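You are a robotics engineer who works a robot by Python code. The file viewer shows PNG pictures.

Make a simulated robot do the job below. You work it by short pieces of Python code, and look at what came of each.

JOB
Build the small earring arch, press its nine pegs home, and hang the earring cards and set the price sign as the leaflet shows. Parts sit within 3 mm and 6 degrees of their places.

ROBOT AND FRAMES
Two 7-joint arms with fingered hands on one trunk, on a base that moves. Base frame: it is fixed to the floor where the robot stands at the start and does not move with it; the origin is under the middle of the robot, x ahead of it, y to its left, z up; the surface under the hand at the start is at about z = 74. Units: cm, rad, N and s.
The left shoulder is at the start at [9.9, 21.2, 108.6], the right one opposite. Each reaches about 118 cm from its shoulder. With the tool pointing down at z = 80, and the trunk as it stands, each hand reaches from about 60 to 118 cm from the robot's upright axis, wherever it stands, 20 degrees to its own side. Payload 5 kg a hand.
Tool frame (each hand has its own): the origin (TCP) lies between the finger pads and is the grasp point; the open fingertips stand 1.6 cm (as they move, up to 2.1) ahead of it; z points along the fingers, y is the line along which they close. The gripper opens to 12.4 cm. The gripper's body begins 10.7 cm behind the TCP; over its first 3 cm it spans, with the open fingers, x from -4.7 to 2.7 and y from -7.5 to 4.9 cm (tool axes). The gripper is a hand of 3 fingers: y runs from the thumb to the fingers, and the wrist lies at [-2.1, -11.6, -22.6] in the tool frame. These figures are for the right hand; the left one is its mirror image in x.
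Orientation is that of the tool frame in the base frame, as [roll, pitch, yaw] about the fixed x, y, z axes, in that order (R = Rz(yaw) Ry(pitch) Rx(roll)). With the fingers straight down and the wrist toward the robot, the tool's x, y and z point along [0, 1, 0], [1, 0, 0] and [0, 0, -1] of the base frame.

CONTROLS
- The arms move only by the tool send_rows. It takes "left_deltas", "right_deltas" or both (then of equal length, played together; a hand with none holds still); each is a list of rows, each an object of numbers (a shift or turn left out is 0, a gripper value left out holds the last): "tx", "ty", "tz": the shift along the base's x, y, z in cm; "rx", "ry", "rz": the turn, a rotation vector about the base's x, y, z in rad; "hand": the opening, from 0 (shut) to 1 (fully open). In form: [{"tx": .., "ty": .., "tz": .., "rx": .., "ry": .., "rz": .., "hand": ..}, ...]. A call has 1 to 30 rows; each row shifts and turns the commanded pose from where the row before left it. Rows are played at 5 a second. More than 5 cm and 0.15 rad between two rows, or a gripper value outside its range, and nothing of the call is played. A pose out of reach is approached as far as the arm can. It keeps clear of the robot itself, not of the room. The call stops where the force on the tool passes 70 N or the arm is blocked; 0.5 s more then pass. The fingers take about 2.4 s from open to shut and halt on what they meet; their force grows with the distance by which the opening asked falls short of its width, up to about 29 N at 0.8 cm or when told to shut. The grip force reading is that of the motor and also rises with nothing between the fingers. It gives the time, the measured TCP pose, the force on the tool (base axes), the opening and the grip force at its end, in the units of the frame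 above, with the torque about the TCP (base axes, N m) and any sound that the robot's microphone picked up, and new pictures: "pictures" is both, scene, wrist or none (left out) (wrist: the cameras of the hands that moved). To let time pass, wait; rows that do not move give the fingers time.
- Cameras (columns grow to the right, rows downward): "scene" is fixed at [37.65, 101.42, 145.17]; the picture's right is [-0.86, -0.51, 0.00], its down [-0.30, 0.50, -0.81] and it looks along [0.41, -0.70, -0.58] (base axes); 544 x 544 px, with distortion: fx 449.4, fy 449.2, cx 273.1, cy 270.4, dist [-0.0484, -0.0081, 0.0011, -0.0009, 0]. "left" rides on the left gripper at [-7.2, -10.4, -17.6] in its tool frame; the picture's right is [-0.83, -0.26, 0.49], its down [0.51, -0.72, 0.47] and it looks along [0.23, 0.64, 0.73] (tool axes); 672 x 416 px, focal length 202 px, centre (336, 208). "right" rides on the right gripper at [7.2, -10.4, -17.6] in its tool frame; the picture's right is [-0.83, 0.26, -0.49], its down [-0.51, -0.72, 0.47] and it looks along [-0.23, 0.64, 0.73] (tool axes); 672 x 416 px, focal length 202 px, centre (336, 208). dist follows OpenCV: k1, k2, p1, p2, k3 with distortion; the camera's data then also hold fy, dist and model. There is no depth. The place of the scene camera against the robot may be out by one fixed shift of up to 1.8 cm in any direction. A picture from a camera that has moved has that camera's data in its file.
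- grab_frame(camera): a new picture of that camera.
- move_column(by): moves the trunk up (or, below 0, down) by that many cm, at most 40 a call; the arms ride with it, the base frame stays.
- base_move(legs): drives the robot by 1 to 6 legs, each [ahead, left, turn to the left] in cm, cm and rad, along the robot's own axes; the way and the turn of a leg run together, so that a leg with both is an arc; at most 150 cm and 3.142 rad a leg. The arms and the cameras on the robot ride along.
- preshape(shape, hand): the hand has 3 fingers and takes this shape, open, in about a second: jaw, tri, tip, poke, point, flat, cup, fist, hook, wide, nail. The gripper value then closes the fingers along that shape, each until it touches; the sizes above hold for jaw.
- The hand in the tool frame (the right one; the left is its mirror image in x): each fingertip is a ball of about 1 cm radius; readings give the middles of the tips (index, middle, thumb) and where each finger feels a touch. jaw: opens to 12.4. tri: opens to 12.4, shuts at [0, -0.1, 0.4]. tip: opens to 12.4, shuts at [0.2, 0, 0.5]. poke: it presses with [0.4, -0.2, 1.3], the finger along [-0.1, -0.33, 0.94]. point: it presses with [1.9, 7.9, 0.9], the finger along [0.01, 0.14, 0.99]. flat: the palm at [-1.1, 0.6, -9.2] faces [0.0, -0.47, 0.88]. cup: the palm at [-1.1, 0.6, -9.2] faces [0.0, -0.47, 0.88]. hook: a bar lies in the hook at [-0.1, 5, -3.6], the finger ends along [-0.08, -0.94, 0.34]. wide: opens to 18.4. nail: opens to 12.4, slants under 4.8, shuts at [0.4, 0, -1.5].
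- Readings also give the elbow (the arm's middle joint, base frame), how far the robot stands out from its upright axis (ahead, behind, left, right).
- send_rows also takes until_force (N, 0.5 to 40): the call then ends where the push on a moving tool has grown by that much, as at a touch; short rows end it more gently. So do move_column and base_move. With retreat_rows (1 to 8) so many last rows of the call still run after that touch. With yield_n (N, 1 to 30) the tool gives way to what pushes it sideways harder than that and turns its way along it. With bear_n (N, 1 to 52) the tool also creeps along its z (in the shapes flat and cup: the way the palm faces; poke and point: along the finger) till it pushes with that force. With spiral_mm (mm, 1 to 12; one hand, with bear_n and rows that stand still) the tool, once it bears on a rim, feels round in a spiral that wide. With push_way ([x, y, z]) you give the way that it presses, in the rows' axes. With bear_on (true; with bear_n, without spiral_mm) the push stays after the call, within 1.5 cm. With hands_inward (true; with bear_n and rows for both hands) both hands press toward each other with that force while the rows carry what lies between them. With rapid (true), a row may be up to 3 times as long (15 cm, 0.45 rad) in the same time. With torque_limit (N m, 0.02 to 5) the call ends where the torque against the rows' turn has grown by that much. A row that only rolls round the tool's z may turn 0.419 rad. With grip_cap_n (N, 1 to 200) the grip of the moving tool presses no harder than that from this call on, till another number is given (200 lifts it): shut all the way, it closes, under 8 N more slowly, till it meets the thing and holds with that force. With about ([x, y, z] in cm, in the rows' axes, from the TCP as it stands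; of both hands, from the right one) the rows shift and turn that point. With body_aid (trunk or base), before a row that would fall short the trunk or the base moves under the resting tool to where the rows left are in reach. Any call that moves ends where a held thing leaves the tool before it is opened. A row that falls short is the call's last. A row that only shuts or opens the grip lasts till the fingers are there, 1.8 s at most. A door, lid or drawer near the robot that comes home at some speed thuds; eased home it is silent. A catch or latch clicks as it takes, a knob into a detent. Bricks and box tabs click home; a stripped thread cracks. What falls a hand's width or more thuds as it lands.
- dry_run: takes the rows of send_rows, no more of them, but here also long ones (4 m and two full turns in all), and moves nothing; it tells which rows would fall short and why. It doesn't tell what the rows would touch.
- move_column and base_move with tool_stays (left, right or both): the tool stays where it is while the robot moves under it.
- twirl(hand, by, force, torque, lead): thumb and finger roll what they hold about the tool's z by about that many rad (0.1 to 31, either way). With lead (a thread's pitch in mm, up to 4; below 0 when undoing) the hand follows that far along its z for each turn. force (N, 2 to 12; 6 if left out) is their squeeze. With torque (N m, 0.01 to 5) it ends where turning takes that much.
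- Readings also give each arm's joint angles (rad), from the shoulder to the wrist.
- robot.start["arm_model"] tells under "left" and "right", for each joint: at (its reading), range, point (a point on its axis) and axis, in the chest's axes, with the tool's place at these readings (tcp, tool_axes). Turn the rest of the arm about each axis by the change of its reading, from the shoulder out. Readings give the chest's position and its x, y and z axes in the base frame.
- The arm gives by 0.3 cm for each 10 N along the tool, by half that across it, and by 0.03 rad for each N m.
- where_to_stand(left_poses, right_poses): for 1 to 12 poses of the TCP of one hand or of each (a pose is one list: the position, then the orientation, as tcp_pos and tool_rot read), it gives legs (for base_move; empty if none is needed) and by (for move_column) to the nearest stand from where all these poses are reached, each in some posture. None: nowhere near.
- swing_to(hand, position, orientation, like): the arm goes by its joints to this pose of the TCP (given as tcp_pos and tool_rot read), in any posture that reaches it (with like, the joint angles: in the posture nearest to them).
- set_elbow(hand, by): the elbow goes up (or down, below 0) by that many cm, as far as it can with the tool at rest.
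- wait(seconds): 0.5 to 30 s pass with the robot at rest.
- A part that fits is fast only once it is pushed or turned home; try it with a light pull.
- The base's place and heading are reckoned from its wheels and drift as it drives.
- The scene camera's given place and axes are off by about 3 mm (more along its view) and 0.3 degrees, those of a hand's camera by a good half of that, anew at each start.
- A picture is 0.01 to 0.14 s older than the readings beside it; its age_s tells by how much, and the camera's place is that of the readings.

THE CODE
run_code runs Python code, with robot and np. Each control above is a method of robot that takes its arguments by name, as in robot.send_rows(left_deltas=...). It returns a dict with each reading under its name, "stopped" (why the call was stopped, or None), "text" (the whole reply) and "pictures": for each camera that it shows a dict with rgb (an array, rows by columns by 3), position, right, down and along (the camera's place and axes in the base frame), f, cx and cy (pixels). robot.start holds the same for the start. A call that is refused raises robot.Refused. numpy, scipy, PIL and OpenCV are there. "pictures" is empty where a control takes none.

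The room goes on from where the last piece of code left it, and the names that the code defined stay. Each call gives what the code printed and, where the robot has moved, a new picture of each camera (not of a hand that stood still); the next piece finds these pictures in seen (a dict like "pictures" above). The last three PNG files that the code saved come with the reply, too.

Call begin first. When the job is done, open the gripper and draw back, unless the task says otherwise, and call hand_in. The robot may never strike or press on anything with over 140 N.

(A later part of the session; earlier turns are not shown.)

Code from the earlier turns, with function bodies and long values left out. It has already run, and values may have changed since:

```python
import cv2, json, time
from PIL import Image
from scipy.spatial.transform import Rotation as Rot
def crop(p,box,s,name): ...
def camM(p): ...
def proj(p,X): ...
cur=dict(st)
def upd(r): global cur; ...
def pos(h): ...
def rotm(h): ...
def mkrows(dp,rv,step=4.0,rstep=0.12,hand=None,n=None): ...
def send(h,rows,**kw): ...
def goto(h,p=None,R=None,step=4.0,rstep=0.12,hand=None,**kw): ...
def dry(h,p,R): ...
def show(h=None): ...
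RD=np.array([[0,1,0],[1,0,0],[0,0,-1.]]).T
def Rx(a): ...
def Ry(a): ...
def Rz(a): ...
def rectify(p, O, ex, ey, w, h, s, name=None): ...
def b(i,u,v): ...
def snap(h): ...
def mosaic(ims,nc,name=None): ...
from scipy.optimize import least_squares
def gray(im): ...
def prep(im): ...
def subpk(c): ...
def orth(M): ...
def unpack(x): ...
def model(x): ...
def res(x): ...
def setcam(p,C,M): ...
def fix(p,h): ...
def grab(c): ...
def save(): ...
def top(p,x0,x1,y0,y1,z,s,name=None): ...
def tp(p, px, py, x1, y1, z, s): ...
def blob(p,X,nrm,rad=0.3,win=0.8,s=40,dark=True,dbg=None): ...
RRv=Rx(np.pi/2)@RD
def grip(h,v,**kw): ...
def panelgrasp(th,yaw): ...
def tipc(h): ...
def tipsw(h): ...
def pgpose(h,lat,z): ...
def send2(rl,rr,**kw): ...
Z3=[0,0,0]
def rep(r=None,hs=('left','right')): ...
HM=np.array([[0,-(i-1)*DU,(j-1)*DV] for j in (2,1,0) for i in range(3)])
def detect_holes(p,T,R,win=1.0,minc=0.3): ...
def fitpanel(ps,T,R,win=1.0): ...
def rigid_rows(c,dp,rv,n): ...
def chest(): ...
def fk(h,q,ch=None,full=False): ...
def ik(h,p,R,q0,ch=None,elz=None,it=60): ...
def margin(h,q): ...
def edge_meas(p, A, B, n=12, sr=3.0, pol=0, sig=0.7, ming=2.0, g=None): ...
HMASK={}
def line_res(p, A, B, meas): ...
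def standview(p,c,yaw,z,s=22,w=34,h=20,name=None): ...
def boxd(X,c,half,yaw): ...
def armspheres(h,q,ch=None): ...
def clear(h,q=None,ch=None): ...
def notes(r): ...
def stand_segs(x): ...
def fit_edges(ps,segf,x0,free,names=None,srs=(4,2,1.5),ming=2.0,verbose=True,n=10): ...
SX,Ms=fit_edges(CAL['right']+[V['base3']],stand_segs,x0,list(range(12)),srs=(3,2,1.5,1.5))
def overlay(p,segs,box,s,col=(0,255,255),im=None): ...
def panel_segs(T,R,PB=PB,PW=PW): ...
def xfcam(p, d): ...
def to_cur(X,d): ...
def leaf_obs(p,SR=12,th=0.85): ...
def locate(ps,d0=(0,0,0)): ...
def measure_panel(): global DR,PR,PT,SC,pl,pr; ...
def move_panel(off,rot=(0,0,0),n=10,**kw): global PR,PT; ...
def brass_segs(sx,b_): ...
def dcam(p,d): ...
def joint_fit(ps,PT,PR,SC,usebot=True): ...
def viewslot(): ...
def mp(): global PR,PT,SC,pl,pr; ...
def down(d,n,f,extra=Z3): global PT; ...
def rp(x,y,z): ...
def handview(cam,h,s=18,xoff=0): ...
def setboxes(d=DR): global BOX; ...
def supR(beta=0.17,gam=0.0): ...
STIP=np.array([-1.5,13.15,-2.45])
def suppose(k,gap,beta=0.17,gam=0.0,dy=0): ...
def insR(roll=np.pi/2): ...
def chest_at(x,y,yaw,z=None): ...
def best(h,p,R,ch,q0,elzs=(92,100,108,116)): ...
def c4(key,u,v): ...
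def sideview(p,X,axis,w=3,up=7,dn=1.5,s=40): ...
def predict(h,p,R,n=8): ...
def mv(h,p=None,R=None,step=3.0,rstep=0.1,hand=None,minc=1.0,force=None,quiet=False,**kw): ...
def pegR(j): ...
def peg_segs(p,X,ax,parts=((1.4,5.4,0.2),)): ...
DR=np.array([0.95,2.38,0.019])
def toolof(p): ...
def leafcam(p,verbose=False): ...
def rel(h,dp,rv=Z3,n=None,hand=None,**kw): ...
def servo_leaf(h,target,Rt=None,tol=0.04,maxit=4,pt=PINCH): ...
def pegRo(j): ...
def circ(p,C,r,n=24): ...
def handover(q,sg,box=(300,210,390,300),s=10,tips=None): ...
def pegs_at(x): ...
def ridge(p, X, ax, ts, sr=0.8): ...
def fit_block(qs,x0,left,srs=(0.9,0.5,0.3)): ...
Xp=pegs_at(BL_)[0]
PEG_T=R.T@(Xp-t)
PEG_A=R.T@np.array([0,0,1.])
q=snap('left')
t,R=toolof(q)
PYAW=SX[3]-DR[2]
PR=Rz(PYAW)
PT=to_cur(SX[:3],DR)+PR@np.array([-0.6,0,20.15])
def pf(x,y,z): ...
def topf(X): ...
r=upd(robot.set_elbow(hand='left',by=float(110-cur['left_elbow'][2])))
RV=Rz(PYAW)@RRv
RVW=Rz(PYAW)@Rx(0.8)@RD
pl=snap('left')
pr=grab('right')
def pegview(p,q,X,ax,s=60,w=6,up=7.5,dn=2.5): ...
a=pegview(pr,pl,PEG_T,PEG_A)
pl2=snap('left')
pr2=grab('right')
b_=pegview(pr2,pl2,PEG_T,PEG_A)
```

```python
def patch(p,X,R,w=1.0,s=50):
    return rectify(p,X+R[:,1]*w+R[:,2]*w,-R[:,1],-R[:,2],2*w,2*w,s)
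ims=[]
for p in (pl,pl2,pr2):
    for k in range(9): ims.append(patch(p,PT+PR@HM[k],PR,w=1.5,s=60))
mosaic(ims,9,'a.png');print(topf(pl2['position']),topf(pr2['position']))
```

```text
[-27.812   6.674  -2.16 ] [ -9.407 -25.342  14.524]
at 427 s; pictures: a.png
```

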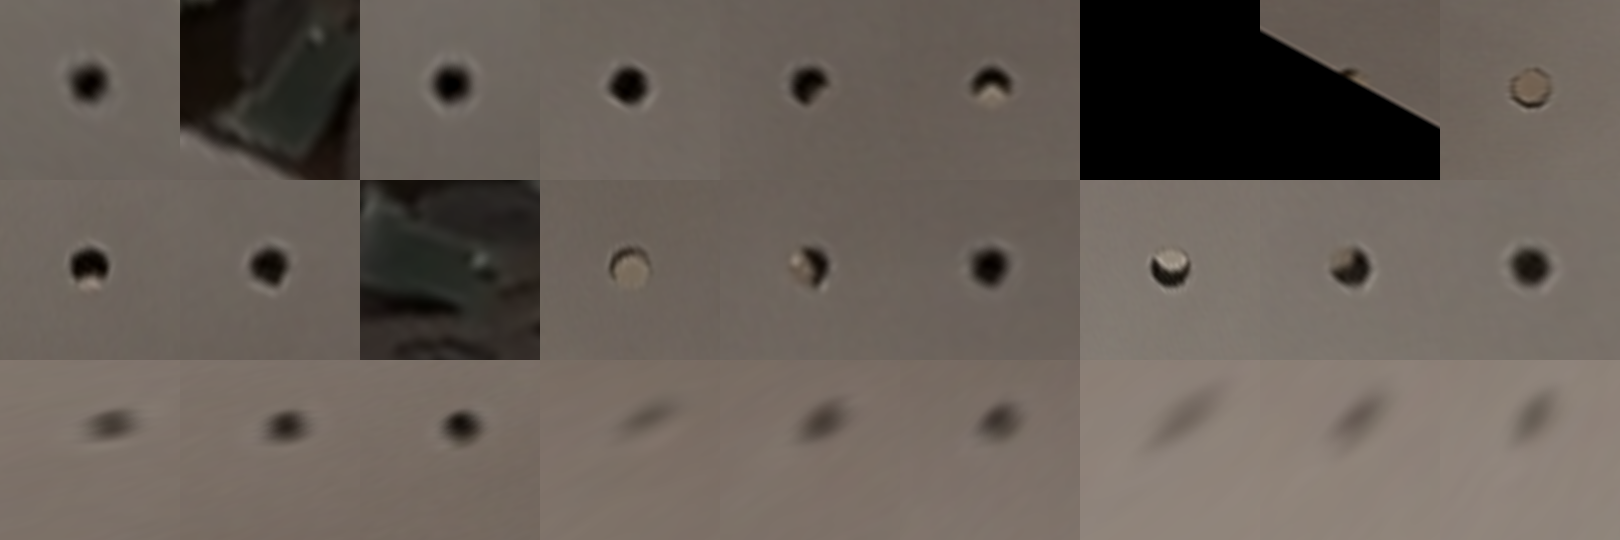

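```python
from scipy.special import erf
HR=0.315
def pcam(p):
    # camera expressed in the panel frame
    return setcam(p,topf(p['position']),camM(p)@PR)
def rays(p,uv):
    d=np.concatenate([(uv-[p['cx'],p['cy']])/p['f'],np.ones(uv.shape[:-1]+(1,))],-1);return d@camM(p)
def hole_fit(p,X,sr=0.7,g=None):
    # p in the panel frame; X on the plane x=0
    if g is None: g=gray(p['rgb'])
    if (X-p['position'])@p['along']<3: return None
    cs=proj(p,X+np.array([[0,a,b_] for a in(-1,1) for b_ in(-1,1)])*(HR+sr*0.8));u0,v0=np.floor(cs.min(0)).astype(int)-2;u1,v1=np.ceil(cs.max(0)).astype(int)+2
    if u0<0 or v0<0 or u1>671 or v1>415 or HMASK[p['h']][v0:v1+1,u0:u1+1].mean()>0.15: return None
    vv,uu=np.mgrid[v0:v1+1,u0:u1+1];I=g[v0:v1+1,u0:u1+1].ravel();uv=np.stack([uu,vv],-1).reshape(-1,2).astype(float)
    sig=0.55 if p['h']=='left' else 0.85;c=p['position']
    def onx(uv,x): d=rays(p,uv);return (c+d*((x-c[0])/d[:,:1]))[:,1:]
    F=onx(uv,0);B=onx(uv,1.2);Ju=onx(uv+[1,0],0)-F;Jv=onx(uv+[0,1],0)-F
    def disc(Q,c2):
        d=Q-c2;r=np.linalg.norm(d,axis=1)+1e-6;n=d/r[:,None];s_=np.hypot((n*Ju).sum(1),(n*Jv).sum(1))*sig
        return 0.5*(1+erf((HR-r)/s_/1.414))
    w=np.clip((HR+sr*0.8+0.2-np.linalg.norm(F-X[1:],axis=1))/0.2,0,1)*(~HMASK[p['h']][vv,uu].ravel())
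    def rs(c2,ret=False):
        D=disc(F,c2);Ls=np.minimum(D,disc(B,c2));A=np.stack([np.ones_like(D),uv[:,0]-u0,uv[:,1]-v0,D,Ls],1)*w[:,None]
        co=np.linalg.solve(A.T@A+np.diag([0,0,0,1e-6,0.02]),A.T@(I*w));e=A@co-I*w
        return (e,co,D) if ret else e
    best_=None
    for a in np.arange(-sr,sr+.01,0.14):
        for b_ in np.arange(-sr,sr+.01,0.14):
            if a*a+b_*b_>sr*sr+.02: continue
            e,co,_=rs(X[1:]+[a,b_],True);v=(e**2).sum()
            if co[3]<0 and (best_ is None or v<best_[0]): best_=(v,X[1:]+[a,b_])
    if best_ is None: return None
    s_=least_squares(rs,best_[1],diff_step=None,x_scale=0.1,max_nfev=15);e,co,D=rs(s_.x,True)
    rms=np.sqrt((e**2).sum()/w.sum());bg=np.median(I)
    if co[3]>-0.3*bg or rms>0.06*bg: return None
    return proj(p,np.array([0,*s_.x]))[0],rms/bg,np.linalg.norm((B-F).mean(0))
OPEN=set(range(9))
def panelcam(p,extra=None,verbose=True,sr0=0.7):
    q0=pcam(p);q=q0;g=gray(p['rgb'])
    for sr in (sr0,0.28):
        ob=[]
        for k in sorted(OPEN):
            o=hole_fit(q,HM[k].astype(float),sr,g)
            if o is not None: ob.append((k,o[0],0.07 if o[2]>0.6 else 0.14))
        ex=extra(q,g,sr) if extra else []
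        def f(d):
            c=dcam(q0,d);o=[d/np.array([.2]*3+[.005]*3)]
            for k,uv,sg in ob: o.append((proj(c,HM[k])[0]-uv)/sg)
            for fn in ex: o.append(fn(c))
            return np.concatenate(o)
        s_=least_squares(f,np.zeros(6),loss='soft_l1',x_scale='jac');q=dcam(q0,s_.x)
    if verbose: print(p['h'],'holes',[k for k,_,_ in ob],'res',np.median(np.abs(s_.fun[6:])).round(2) if len(s_.fun)>6 else None,s_.x[:3],(s_.x[3:]*1000).round(1))
    q['cov']=np.linalg.inv(s_.jac.T@s_.jac)
    return q
t0=time.time();ql,ql2,qr,qr2=[panelcam(p) for p in (pl,pl2,pr,pr2)];print(time.time()-t0)
for q in (ql,ql2): print(toolof(q)[0])
def tipsd(q,X):
    J=np.hstack([np.eye(3),-np.cross(np.eye(3),X-q['position']).T*-1]);return np.sqrt(np.diag(J@q['cov']@J.T))
print([tipsd(q,np.array([-7,-4,5.])) for q in (ql,ql2,qr)])
```

```text
left holes [4] res 0.01 [ 0.01   0.003 -0.04 ] [-0.2  0.7  0. ]
left holes [3, 7, 8] res 0.23 [ 0.022  0.034 -0.03 ] [ 0.7  0.7 -1.4]
right holes [3, 4, 5, 6, 7, 8] res 1.78 [-0.173  0.12  -0.149] [-11.8  -5.2   0.5]
right holes [4, 5, 6, 7, 8] res 0.54 [-0.232 -0.008 -0.269] [-2.1 -3.9 -2.9]
7.592309951782227
[-9.994 -4.128  4.924]
[-10.091  -3.973   4.819]
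[array([0.189, 0.068, 0.061]), array([0.061, 0.028, 0.031]), array([0.024, 0.03 , 0.035])]
at 427 s; pictures: none, as the robot has not moved
```

```python
def hole_fit(p,X,sr=0.7,g=None,dbg=False):
    if g is None: g=gray(p['rgb'])
    if (X-p['position'])@p['along']<3: return None
    cs=proj(p,X+np.array([[0,a,b_] for a in(-1,1) for b_ in(-1,1)])*(HR+sr*0.8));u0,v0=np.floor(cs.min(0)).astype(int)-2;u1,v1=np.ceil(cs.max(0)).astype(int)+2
    uc,vc=proj(p,X)[0]
    if not(5<uc<666 and 5<vc<410) or HMASK[p['h']][int(vc),int(uc)]: return None
    u0,v0,u1,v1=max(u0,0),max(v0,0),min(u1,671),min(v1,415)
    vv,uu=np.mgrid[v0:v1+1,u0:u1+1];I=g[v0:v1+1,u0:u1+1].ravel();uv=np.stack([uu,vv],-1).reshape(-1,2).astype(float)
    sig=0.4 if p['h']=='left' else 0.8;c=p['position']
    def onx(uv,x): d=rays(p,uv);return (c+d*((x-c[0])/d[:,:1]))[:,1:]
    F=onx(uv,0);B=onx(uv,1.2);Ju=onx(uv+[1,0],0)-F;Jv=onx(uv+[0,1],0)-F
    w=np.clip((HR+sr*0.8+0.35-np.linalg.norm(F-X[1:],axis=1))/0.2,0,1)*(~HMASK[p['h']][vv,uu].ravel())
    k_=w>0;F,B,Ju,Jv,w,I,uv=F[k_],B[k_],Ju[k_],Jv[k_],w[k_],I[k_],uv[k_]
    if len(w)<12: return None
    def disc(Q,c2):
        d=Q-c2;r=np.linalg.norm(d,axis=1)+1e-6;n=d/r[:,None];s_=np.hypot((n*Ju).sum(1),(n*Jv).sum(1))*sig
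        return 0.5*(1+erf((HR-r)/s_/1.414))
    def rs(c2,ret=False):
        D=disc(F,c2);Ls=D*disc(B,c2);A=np.stack([np.ones_like(D),uv[:,0]-u0,uv[:,1]-v0,D,Ls],1)*w[:,None]
        co=np.linalg.solve(A.T@A+np.diag([0,1e-6,1e-6,1e-4,0.005]),A.T@(I*w));e=A@co-I*w
        return (e,co,D) if ret else e
    best_=None
    for a in np.arange(-sr,sr+.01,0.14):
        for b_ in np.arange(-sr,sr+.01,0.14):
            if a*a+b_*b_>sr*sr+.02: continue
            e,co,_=rs(X[1:]+[a,b_],True);v=(e**2).sum()
            if co[3]<0 and (best_ is None or v<best_[0]): best_=(v,X[1:]+[a,b_])
    if best_ is None: return None
    s_=least_squares(lambda d:rs(best_[1]+d),np.zeros(2),x_scale=0.1,max_nfev=15);cc=best_[1]+s_.x;e,co,D=rs(cc,True)
    bg=np.median(I);ex=(e**2).sum()/((I-bg)**2*w*w).sum()
    if dbg: print((cc-X[1:]).round(3),'amp',(co[3:]/bg).round(2),'unexpl',ex.round(2),'off',np.linalg.norm((B-F).mean(0)).round(2))
    if co[3]>-0.35*bg or ex>0.3: return None
    return proj(p,np.array([0,*cc]))[0],ex,np.linalg.norm((B-F).mean(0))
for p in (pl2,pr2):
    for k in range(9): hole_fit(pcam(p),HM[k].astype(float),0.56,dbg=True)
ql,ql2,qr,qr2=[panelcam(p) for p in (pl,pl2,pr,pr2)]
for q in (ql,ql2): print(toolof(q)[0])
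print([tipsd(q,np.array([-7,-4,5.])) for q in (ql,ql2,qr)])
```

```text
[0.014 0.06 ] amp [-0.82  1.35] unexpl 0.03 off 0.5
[0.024 0.05 ] amp [-0.78  1.3 ] unexpl 0.04 off 0.58
[0.013 0.055] amp [-0.65  0.78] unexpl 0.07 off 0.1
[0.003 0.067] amp [-0.69  0.72] unexpl 0.1 off 0.3
[0.026 0.051] amp [-0.78  1.28] unexpl 0.03 off 0.63
[0.002 0.016] amp [-0.68  0.95] unexpl 0.08 off 0.32
[-0.01   0.047] amp [-0.7   0.64] unexpl 0.03 off 0.43
[0.003 0.06 ] amp [-0.71  0.99] unexpl 0.03 off 0.7
[-0.338  0.439] amp [-0.39  0.  ] unexpl 0.24 off 4.27
[-0.279  0.399] amp [-0.51  0.  ] unexpl 0.14 off 3.29
[-0.201  0.386] amp [-0.58  0.  ] unexpl 0.13 off 2.33
[-0.238  0.634] amp [-0.23  0.  ] unexpl 0.29 off 4.61
[-0.218  0.479] amp [-0.39  0.  ] unexpl 0.11 off 3.72
[-0.17   0.484] amp [-0.42  0.  ] unexpl 0.08 off 2.91
[-0.17   0.511] amp [-0.26  0.  ] unexpl 0.14 off 5.22
[-0.161  0.567] amp [-0.31  0.  ] unexpl 0.09 off 4.45
[-0.098  0.637] amp [-0.29  0.  ] unexpl 0.12 off 3.79
left holes [0, 2, 3, 4, 5, 8] res 0.47 [ 0.107 -0.042 -0.018] [-1.6  0.5  1.7]
left holes [0, 1, 3, 4, 5, 6, 7, 8] res 0.19 [ 0.057  0.14  -0.105] [ 0.8 -2.1 -5.2]
right holes [0, 1, 2, 4, 5, 8] res 0.24 [-0.154 -0.028 -0.339] [-0.9 -2.6 -0.6]
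right holes [0, 1, 2, 4, 5, 6] res 1.35 [-0.104  0.063 -0.324] [-1.7 -1.3 -0.8]
[-9.906 -4.126  4.944]
[-10.117  -3.935   4.792]
[array([0.023, 0.015, 0.018]), array([0.022, 0.019, 0.018]), array([0.006, 0.01 , 0.006])]
at 427 s; pictures: none, as the robot has not moved
```

```python
def stub_segs(p,T,ax): # T: centre of the stub's end; ax: direction toward the panel
    return peg_segs(p,T,-np.array(ax),((0,1.0,0.285),(1.0,2.17,0.68)))
def stubview(p,T,ax,s=110,w=3.6,back=2.6,fwd=1.4,grid=True):
    ax=np.array(ax,float);v=T-p['position'];e=np.cross(v,-ax);e/=np.linalg.norm(e)
    im=rectify(p,T-ax*back-e*w/2,e,ax,w,back+fwd,s).copy();cx=int(w/2*s);cy=int(back*s)
    if grid:
        for dx in (-0.285,0.285):
            for yy in np.arange(-1,0.5,0.125): cv2.circle(im,(int(round((w/2+dx)*s)),int((back+yy)*s)),1,(0,255,255),-1)
        for xx in np.arange(-0.8,0.81,0.1): cv2.circle(im,(int(round((w/2+xx)*s)),cy),1,(0,255,255),-1)
    return im,e
STUB=np.array([0.1,0.15,2.75]);SAX=np.array([0,0,1.])
ims=[]
for a,b_ in ((ql,qr),(ql2,qr2)):
    t,R=toolof(a);im,e=stubview(b_,t+R@STUB,R@SAX);ims.append(im);print(R.T@e)
mosaic(ims,2,'a.png');
```

```text
[ 0.65  0.76 -0.  ]
[ 0.907 -0.422 -0.   ]
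at 427 s; pictures: a.png
```

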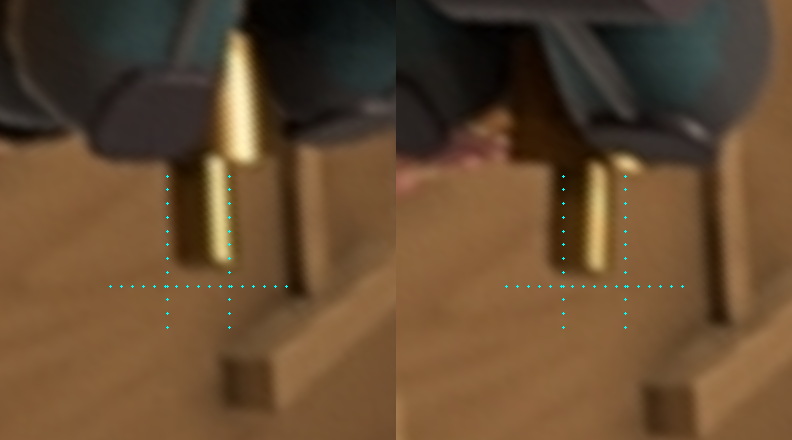

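```python
STUB=np.array([0.04,0.28,2.58]);SAX=np.array([-0.02,0.05,1.]);SAX/=np.linalg.norm(SAX)
def align(a,b_):
    v=np.cross(a,b_);s_=np.linalg.norm(v)
    return np.eye(3) if s_<1e-9 else Rot.from_rotvec(v/s_*np.arctan2(s_,a@b_)).as_matrix()
ROLL=1.6
def insRp(roll,ax): 
    R=Rx(roll)@Ry(-np.pi/2)@RD;return align(R@ax,np.array([1.,0,0]))@R
def servo_panel(target,Rt,pt,tol=0.04,maxit=4,extra=None,h='left'):
    for it in range(maxit):
        q=panelcam(snap(h),extra,verbose=False);t,R=toolof(q);e=np.array(target)-(t+R@pt)
        rv=Rot.from_matrix(Rt@R.T).as_rotvec()
        if (np.abs(e).max()<tol and np.abs(rv).max()<0.012) or it==maxit-1: break
        if np.abs(rv).max()<0.008: rv=np.zeros(3)
        rel(h,PR@(e-np.cross(rv,R@pt)),PR@rv,n=max(2,int(np.linalg.norm(e)/0.6)+1))
    print('servo err',e,(rv*1000).round(1),it,'sd',tipsd(q,np.array(target)));return q
k=2;Rt=insRp(ROLL,SAX)
mv('left',pf(*(HM[k]+[-2.5,0,0]-Rt@STUB)),PR@Rt,step=2)
ql=servo_panel(HM[k]+[-0.5,0,0],Rt,STUB)
qr=panelcam(grab('right'));t,R=toolof(ql)
def holeview(qr,ql,k):
    t,R=toolof(ql);T=t+R@STUB;im,e=stubview(qr,T,R@SAX);print('stub est',T-HM[k],'e',e)
    uv=proj(qr,T)[0].astype(int);box=(uv[0]-24,uv[1]-22,uv[0]+24,uv[1]+22)
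    ring=[(HM[k]+HR*np.array([0,np.cos(a),np.sin(a)]),)*2 for a in np.linspace(0,6.283,12,endpoint=False)]
    o=overlay(qr,ring,box,10,(255,0,0));o=overlay(qr,stub_segs(qr,T,R@SAX),box,10,im=o)
    return np.hstack([im,o])
Image.fromarray(holeview(qr,ql,k)).save('a.png')
```

```text
left at [ 65.9  -31.57 109.02] clr ('panel', 13.2, 15) el [49.9, 26.44, 111.58] mj 0.27
servo err [ 0.052 -0.002 -0.004] [-1.6 -0.2  4.1] 3 sd [0.035 0.009 0.006]
right holes [0, 2, 5, 6, 8] res 0.84 [-0.04   0.111 -0.332] [-2.8 -0.2  0.1]
stub est [-0.552  0.002  0.004] e [0.001 0.261 0.965]
at 433 s; pictures: scene, left, a.png
```

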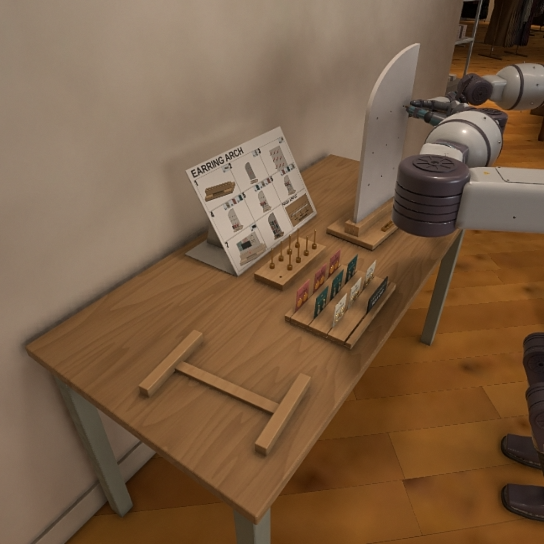

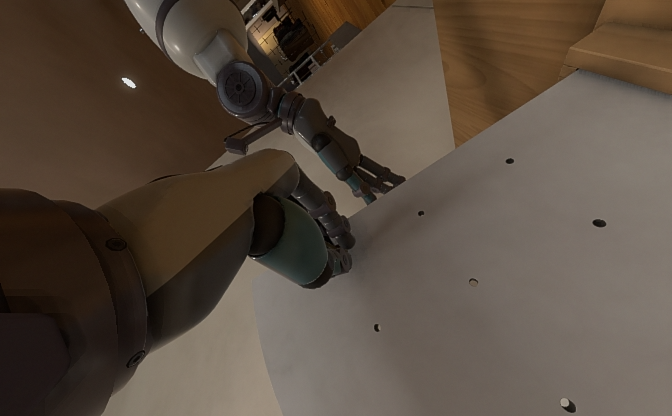

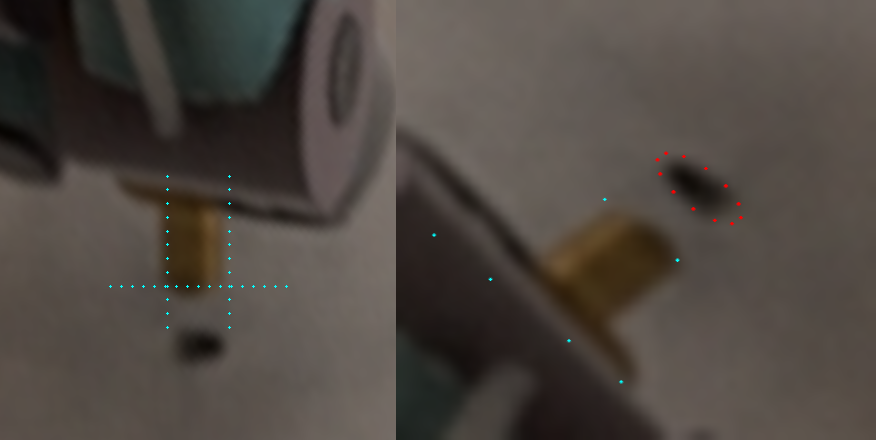

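```python
t,R=toolof(ql);STUB=STUB+R.T@(np.array([0,0.261,0.965])*-0.09)
rel('left',PR@np.array([0.1,0.024,0.087]),n=2)
ql=panelcam(snap('left'));qr=panelcam(grab('right'));a=holeview(qr,ql,k)
r=send('left',mkrows(PR@np.array([1.1,0,0]),Z3,n=18),until_force=1.5);rep(r,['left']);notes(r)
ql=panelcam(snap('left'));qr=panelcam(grab('right'));b_=holeview(qr,ql,k)
mosaic([a,b_],1,'a.png');
```

```text
left holes [1, 3, 4, 5, 7, 8] res 0.3 [ 0.093  0.053 -0.034] [ 1.   5.6 -0. ]
right holes [0, 2, 5, 6, 8] res 0.78 [-0.039  0.099 -0.385] [-1.3 -0.7  0.3]
stub est [-0.417 -0.036  0.016] e [0.001 0.258 0.966]
left [ 68.83 -32.11 109.16] F [0.3, -0.1, -0.2] M [0.03, 0.0, 0.05] op 0.19 g 7.8 touch [[-0.47, 0.43, 0.61], [0.78, 0.58, 0.72], [0.13, -0.36, 0.62]] tips [[-1.23, 0.63, 0.49], [1.35, 1.15, 0.56], [-0.03, -1.2, 0.3]]
left holes [1, 3, 4, 5, 7, 8] res 0.5 [-0.546  0.037 -0.343] [  0.7 -15.1  -0.8]
right holes [3] res 0.02 [-0.042 -0.052 -0.21 ] [-4.8  1.3  0.6]
stub est [ 0.089 -0.017 -0.032] e [-0.017  0.276  0.961]
at 439 s; pictures: scene, left, a.png
```

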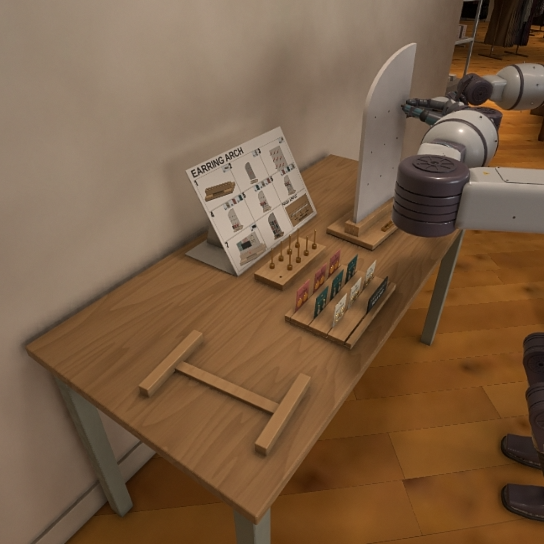

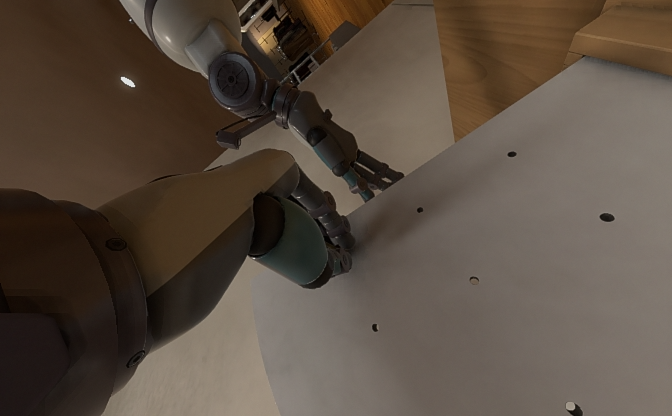

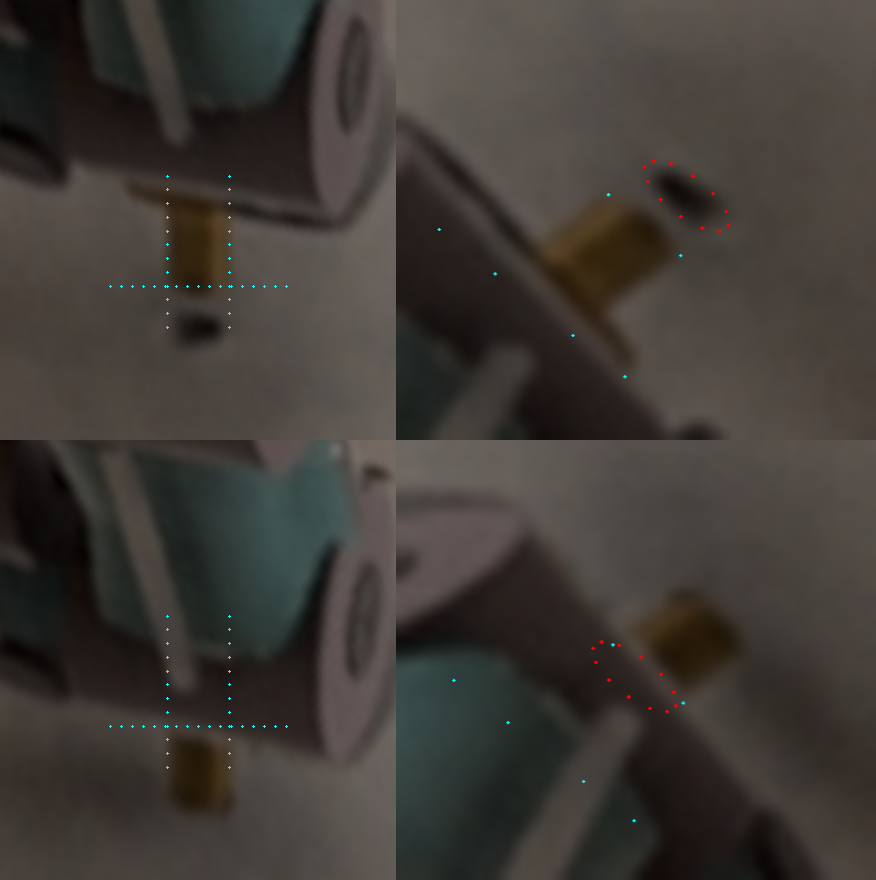

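```python
PT0,PR0=PT.copy(),PR.copy()
def setpanel(p,q):
    global PT,PR
    PR=camM(p).T@camM(q);PT=p['position']-PR@q['position']
def showpanel(): print('panel lean/yaw',(Rot.from_matrix(PR0.T@PR).as_rotvec()*1000).round(1),'shift',(PT-PT0)@PR0)
p=snap('left');setpanel(p,panelcam(p));showpanel()
FLAT=np.array([[1.5,11.8,-2.9],[-1.5,13.15,-2.45],[4.9,7,-5.8],[3,2,-9],[0,8,-6],[-1,3.5,-10],[1,-3,-12.5]])
def flatclear(p,R):
    X=(np.array(p)+FLAT@R.T-PT0)@PR0
    return (boxd(X,[0.6,0,1],[0.6,12.5,24.5],0)-np.array([1,1,1,1.5,1.5,2,2.3])).round(1)
def pathclear(p0,R0,p1,R1):
    rv=Rot.from_matrix(R1@R0.T).as_rotvec()
    return min(flatclear(p0+(p1-p0)*f,Rot.from_rotvec(rv*f).as_matrix()@R0).min() for f in np.linspace(0,1,12))
def suppose(k,gap,dy=0,beta=0.2,gam=0.35):
    R=supR(beta,gam);return PT+PR@(HM[k]+[1.2+1.0+gap,dy,0])-R@STIP,R
p1,R1=suppose(2,6,-6);print(pathclear(pos('right'),rotm('right'),p1,R1),flatclear(*suppose(2,0)),flatclear(*suppose(0,0)),predict('right',p1,R1))
print(dry('right',p1,R1)[:200])
```

```text
left holes [1, 3, 4, 5, 7, 8] res 0.36 [-0.549  0.043 -0.353] [  0.7 -15.5  -1.2]
panel lean/yaw [-0.7 15.5  1.2] shift [ 0.523 -0.021  0.038]
6.8 [ 0.7  0.7  2.1  5.8  2.1  6.5 11.2] [0.7 0.7 2.1 3.2 2.1 4.1 4.4] (('panel', 12.3, 15), np.float64(0.03))
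every row is in reach
right fingertips at the last pose, as now bent (base frame): [[78.5, -40.3, 112.6], [78.3, -40.1, 109.3], [79.1, -44.6, 117.8]]
at 439 s; pictures: scene
```

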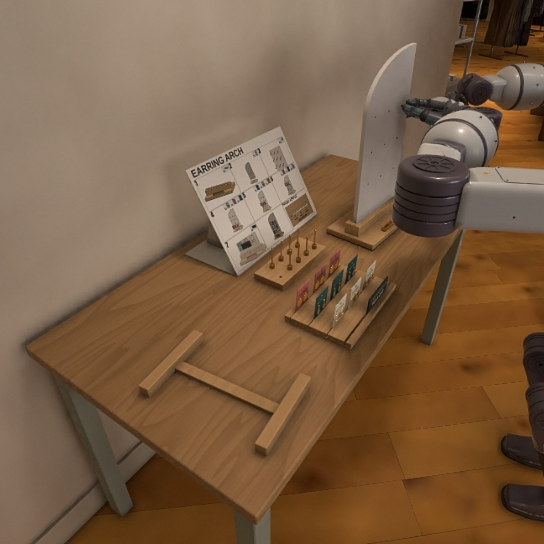

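```python
STIP=np.array([0,12.5,-2.7])
mv('right',*suppose(2,6,-6),step=2.5,rstep=0.08);mv('right',*suppose(2,1.0,0),step=1.5);show('right');print(topf(tipsw('right')))
r=send('right',mkrows(PR@np.array([-1.6,0,0]),Z3,n=24),until_force=1.5);rep(r);notes(r);print(topf(tipsw('right')))
p=snap('left');q=panelcam(p);setpanel(p,q);showpanel();t,R=toolof(q);print(t+R@STUB-HM[2])
```

```text
right at [ 70.44 -49.4  113.  ] clr ('panel', 16.9, 15) el [41.69, -71.59, 113.08] mj 0.03
right at [ 66.53 -42.75 113.03] clr ('panel', 9.1, 15) el [39.11, -73.09, 112.56] mj 0.0
right [ 66.53 -42.75 113.03] [-1.876, -1.223, 1.419] F [-1.1, 0.7, 0.7] M [0.02, -0.02, 0.03] open 0.02 grip 0.1 q [2.187, 1.175, -1.487, 1.36, 2.861, -1.766, 0.257] el [39.11, -73.09, 112.56]
[[  3.183  -7.97   11.328]
 [  2.962  -7.718   7.903]
 [  4.292 -11.975  16.482]]
STOP stopped in row 21 (right hand): the force on the tool changed by as much as was asked; the commanded pose now lies on the row's line, as far along as the tool got
left [ 68.71 -32.17 109.27] F [-1.0, 0.6, 1.4] M [0.05, -0.03, -0.03] op 0.32 g 8.6 touch [[-0.41, 0.53, 0.54], [0.75, 0.62, 0.89], [0.12, -0.48, 0.71]] tips [[-1.23, 0.63, 0.49], [1.22, 1.07, 0.48], [-0.03, -1.2, 0.3]]
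right [ 65.39 -42.48 112.99] F [1.2, 0.3, 0.3] M [0.0, -0.04, -0.13] op 0.02 g 0.1 touch [None, [-1.42, 12.81, -1.59], None] tips [[1.64, 11.87, -3.01], [-1.49, 13.13, -2.33], [5.1, 6.93, -5.74]]
[[  2.078  -7.954  11.165]
 [  1.841  -7.723   7.739]
 [  3.186 -11.931  16.341]]
left holes [1, 3, 4, 5, 7, 8] res 0.61 [0.208 0.071 0.01 ] [-0.2  3.2 -2.5]
panel lean/yaw [-0.5 12.3  3.7] shift [ 0.328 -0.041  0.097]
[ 0.123 -0.039  0.023]
at 451 s; pictures: scene, right
```

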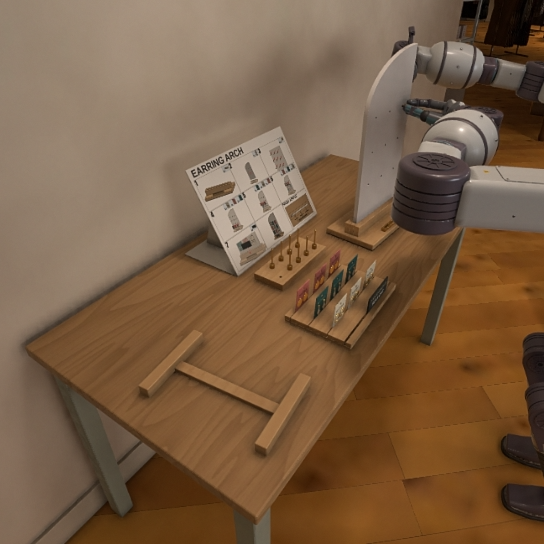

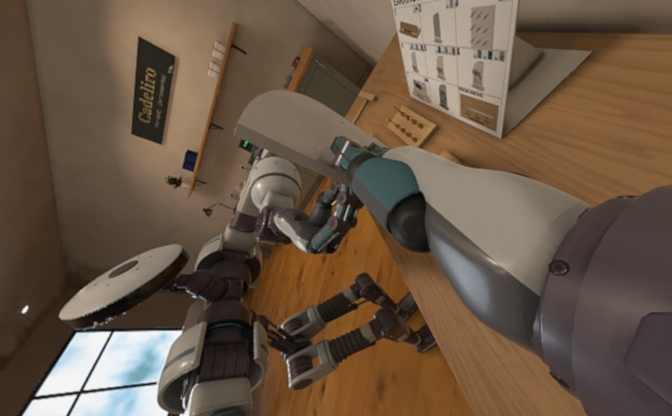

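```python
def state(k,r=None,extra=None):
    global ql
    r2=upd(robot.wait(seconds=0.5));p=grab('left');ql=panelcam(p,extra,verbose=False);setpanel(p,ql);t,R=toolof(ql)
    d=t+R@STUB-HM[k];lean=Rot.from_matrix(PR0.T@PR).as_rotvec()*1000;sh=(PT-PT0)@PR0
    FL=np.array(cur['left_wrist_force'])@PR;FR=np.array(cur['right_wrist_force'])@PR
    print('depth',d.round(2),'FL',FL.round(1),'FR',FR.round(1),'lean',lean.round(0)[1:],'sh',sh.round(2)[:2],'op',cur['left_opening'],'touch',r2.get('left_touch'))
    for rr in (r,r2):
        if rr: notes(rr)
    return d,FL,FR,sh
def push(dl,dr,n=4,**kw):
    ax=PR0[:,0]
    return send2(mkrows(ax*dl,Z3,n=n),mkrows(-ax*dr,Z3,n=n),**kw)
for i in range(4):
    r=push(0.14,0.22);d,FL,FR,sh=state(2,r)
    if FL[0]<-7: break
```

```text
depth [ 0.19 -0.05  0.04] FL [-2.7  0.1  0.7] FR [ 2.3 -0.1 -0.4] lean [13.  1.] sh [ 0.33 -0.06] op 0.32 touch [[-0.53, 0.4, 0.66], [0.67, 0.63, 0.87], [0.1, -0.43, 0.72]]
depth [ 0.27 -0.05  0.05] FL [-3.1  0.6 -0.2] FR [ 3.5  0.3 -0.6] lean [13.  1.] sh [ 0.3  -0.07] op 0.32 touch [[-0.49, 0.45, 0.48], [0.71, 0.59, 0.78], [0.13, -0.45, 0.67]]
depth [ 0.4  -0.08  0.02] FL [-6.4  1.4 -0.1] FR [ 6.5 -0.6 -0. ] lean [12.  0.] sh [ 0.25 -0.09] op 0.17 touch [[-0.54, 0.37, 0.59], [0.62, 0.65, 0.91], [0.19, -0.57, 0.69]]
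depth [ 0.44 -0.1   0.01] FL [-7.3  1.9 -0.5] FR [ 7.2 -0.4 -0.3] lean [11. -0.] sh [ 0.24 -0.11] op 0.17 touch [[-0.54, 0.4, 0.59], [0.7, 0.65, 0.93], [0.11, -0.56, 0.57]]
at 458 s; pictures: scene, right
```

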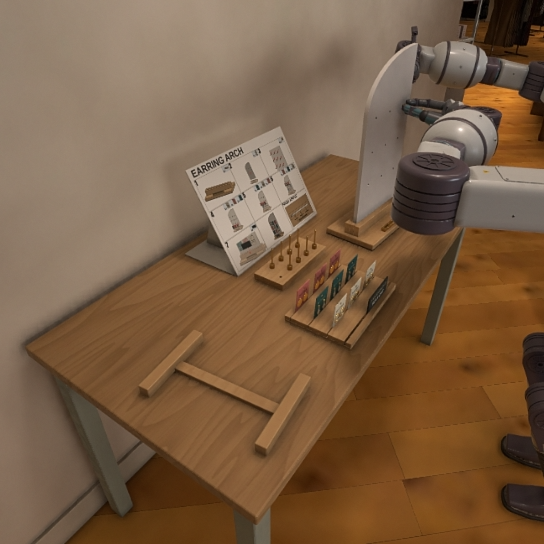

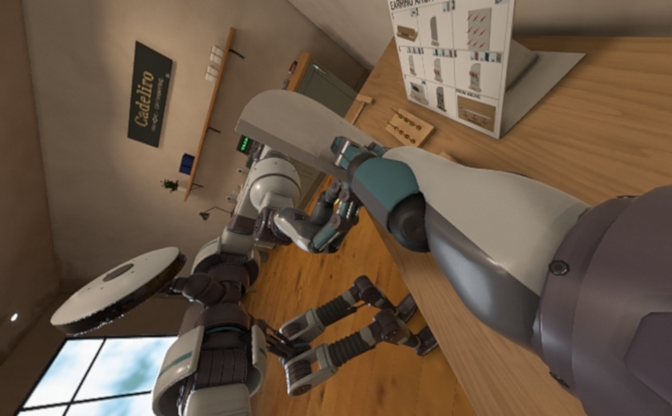

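```python
for i in range(6):
    r=push(0.16,0.2);d,FL,FR,sh=state(2,r)
    if FL[0]<-15 or d[0]>1.05 or abs(FL[0]+FR[0])>2.5: break
print(cur['left_fingertips'],cur['right_fingertips'])
crop(grab('right'),(290,130,400,260),7,'a.png');crop(grab('left'),(300,200,400,300),8,'b.png')
```

```text
depth [ 0.53 -0.11  0.01] FL [-8.8  0.9 -0.1] FR [ 9.6 -0.6 -0.9] lean [12. -1.] sh [ 0.27 -0.1 ] op 0.17 touch [[-0.49, 0.4, 0.64], [0.69, 0.68, 0.8], [0.11, -0.49, 0.57]]
depth [ 0.94 -0.09  0.01] FL [-8.9  0.8  1. ] FR [ 8.7  1.7 -0.8] lean [4. 1.] sh [-0.04 -0.1 ] op 0.17 touch [[-0.66, 0.47, 0.59], [0.76, 0.64, 0.94], [-0.04, -0.46, 0.56]]
  ! heard: snap
depth [ 0.93 -0.12  0.  ] FL [-11.7   0.8   0.7] FR [11.7 -0.  -0.2] lean [8. 0.] sh [ 0.02 -0.21] op 0.17 touch [[-0.56, 0.47, 0.92], [0.72, 0.53, 0.87], [0.07, -0.48, 0.51]]
depth [ 0.99 -0.08 -0.06] FL [-14.9   1.8   1.1] FR [13.9 -0.4  0.7] lean [ 6. -2.] sh [ 0.06 -0.28] op 0.12 touch [[-0.63, 0.6, 0.98], [0.82, 0.47, 0.69], [0.08, -0.51, 0.57]]
depth [ 0.98 -0.1  -0.06] FL [-17.1   1.8  -2.8] FR [17.   0.5 -0.9] lean [9. 1.] sh [ 0.24 -0.09] op 0.11 touch [[-0.72, 0.73, 1.28], [0.83, 0.48, 0.66], [0.07, -0.55, 0.62]]
[[-1.23, 0.63, 0.52], [1.29, 1.07, 0.43], [0.06, -1.29, 0.34]] [[1.57, 11.87, -3.2], [-1.49, 13.33, -2.53], [5.1, 6.93, -5.74]]
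at 467 s; pictures: scene, right, left, a.png, b.png
```

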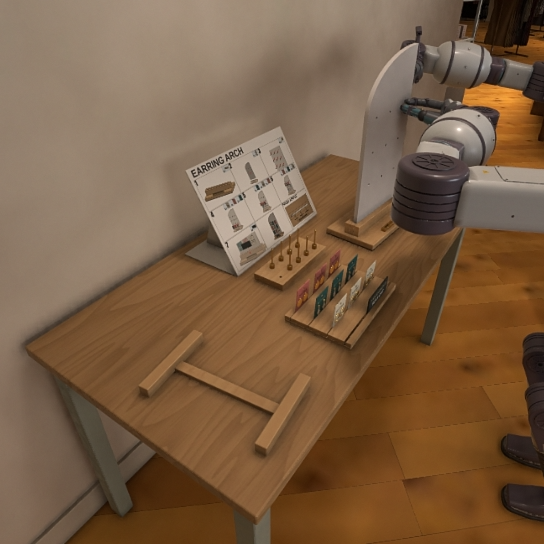

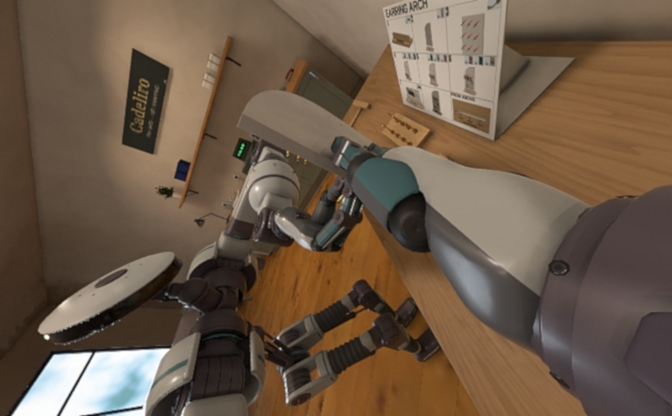

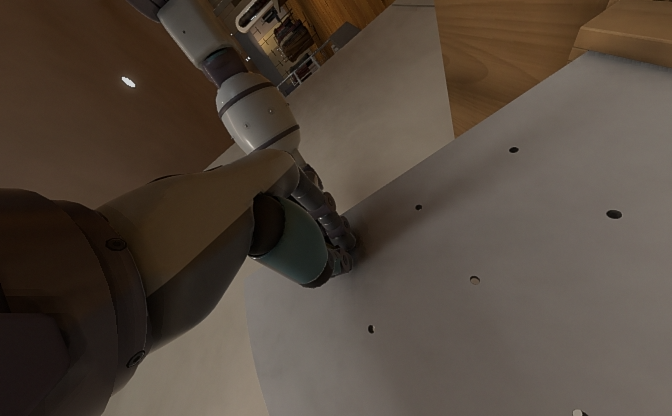

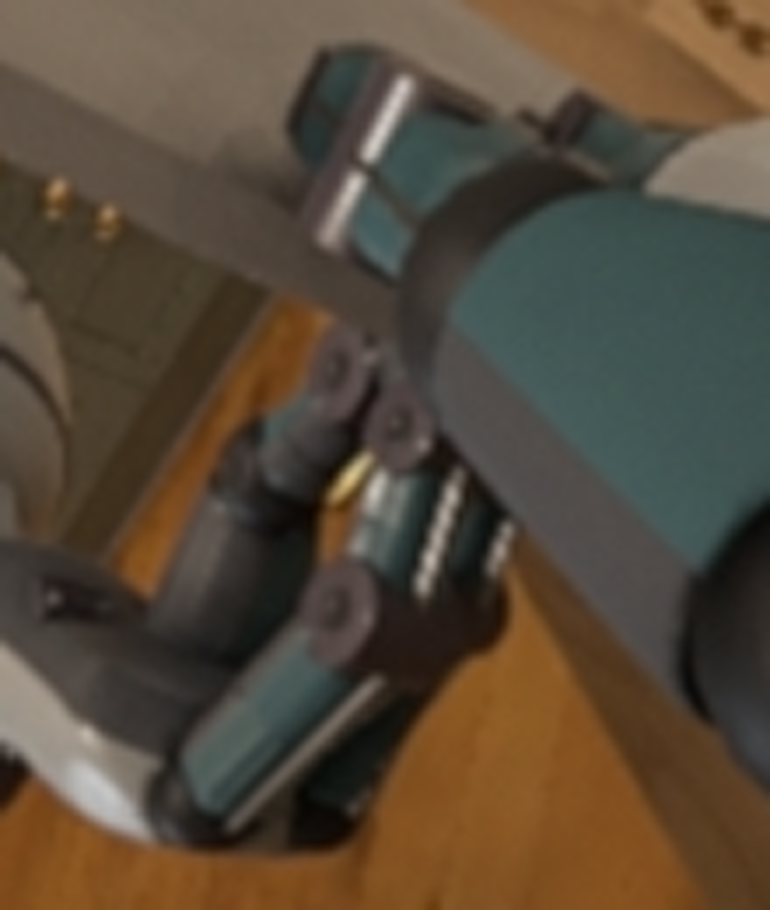

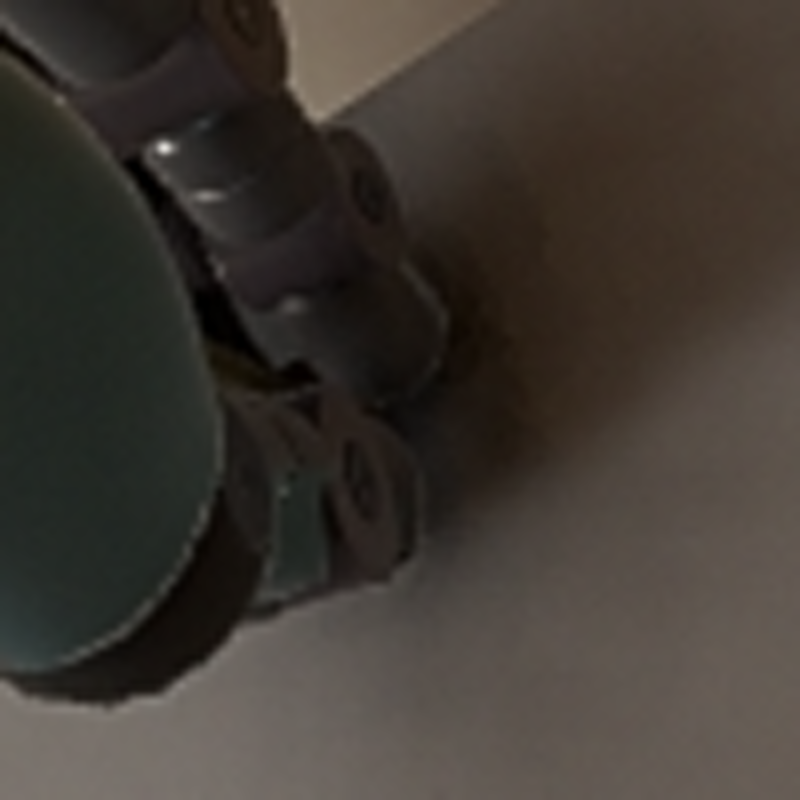

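```python
r=push(-1.05,-1.6,n=10);d,FL,FR,sh=state(2,r)
r=push(-0.1,-1.5,n=5);d,FL,FR,sh=state(2,r)
r=send('left',[dict(hand=0.17),{},{}]);notes(r)
r=send('left',mkrows(PR0@np.array([-8,0,0]),Z3,n=10),until_force=3);notes(r)
mv('right',*suppose(2,6,-6));mv('right',PT0+PR0@np.array([1,-18,-3]),RVW)
p=snap('left');OPEN.discard(2);q=panelcam(p);setpanel(p,q);showpanel()
qr=panelcam(grab('right'))
Image.fromarray(np.hstack([sideview(qr,HM[2].astype(float),[-1,0,0],w=4,up=7,dn=1,s=80),sideview(q,HM[2].astype(float),[-1,0,0],w=4,up=7,dn=1,s=80)])).save('a.png')
```

```text
depth [ 0.86 -0.01  0.02] FL [-1.  -0.6  0.7] FR [ 2.2  0.2 -0.1] lean [-2.  1.] sh [-0.18 -0.27] op 0.04 touch [[-0.54, 0.48, 0.58], [0.55, 0.57, 0.82], [-0.07, -0.41, 0.76]]
depth [ 0.88  0.02 -0.04] FL [ 0.7  0.2 -1.5] FR [-0.4  0.4 -0.2] lean [0. 2.] sh [-0.24 -0.2 ] op 0.15 touch [[-0.49, 0.51, 0.59], [0.65, 0.75, 0.87], [0.07, -0.44, 0.68]]
right at [ 69.82 -49.5  113.15] clr ('panel', 16.6, 15) el [40.78, -72.06, 112.41] mj 0.03
right at [ 69.8  -42.95  96.8 ] clr ('panel', 11.1, 15) el [17.87, -81.24, 112.49] mj 0.37
left holes [1, 3, 4, 5, 7, 8] res 0.29 [-0.227  0.266  0.092] [-0.7  1.7 -2.3]
panel lean/yaw [-0.6 -1.3  4.2] shift [-0.003 -0.396  0.139]
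right holes [0, 1, 4, 5] res 0.54 [ 0.068 -0.314 -0.084] [-1.7  0.1  3.6]
at 482 s; pictures: scene, right, left, a.png
```

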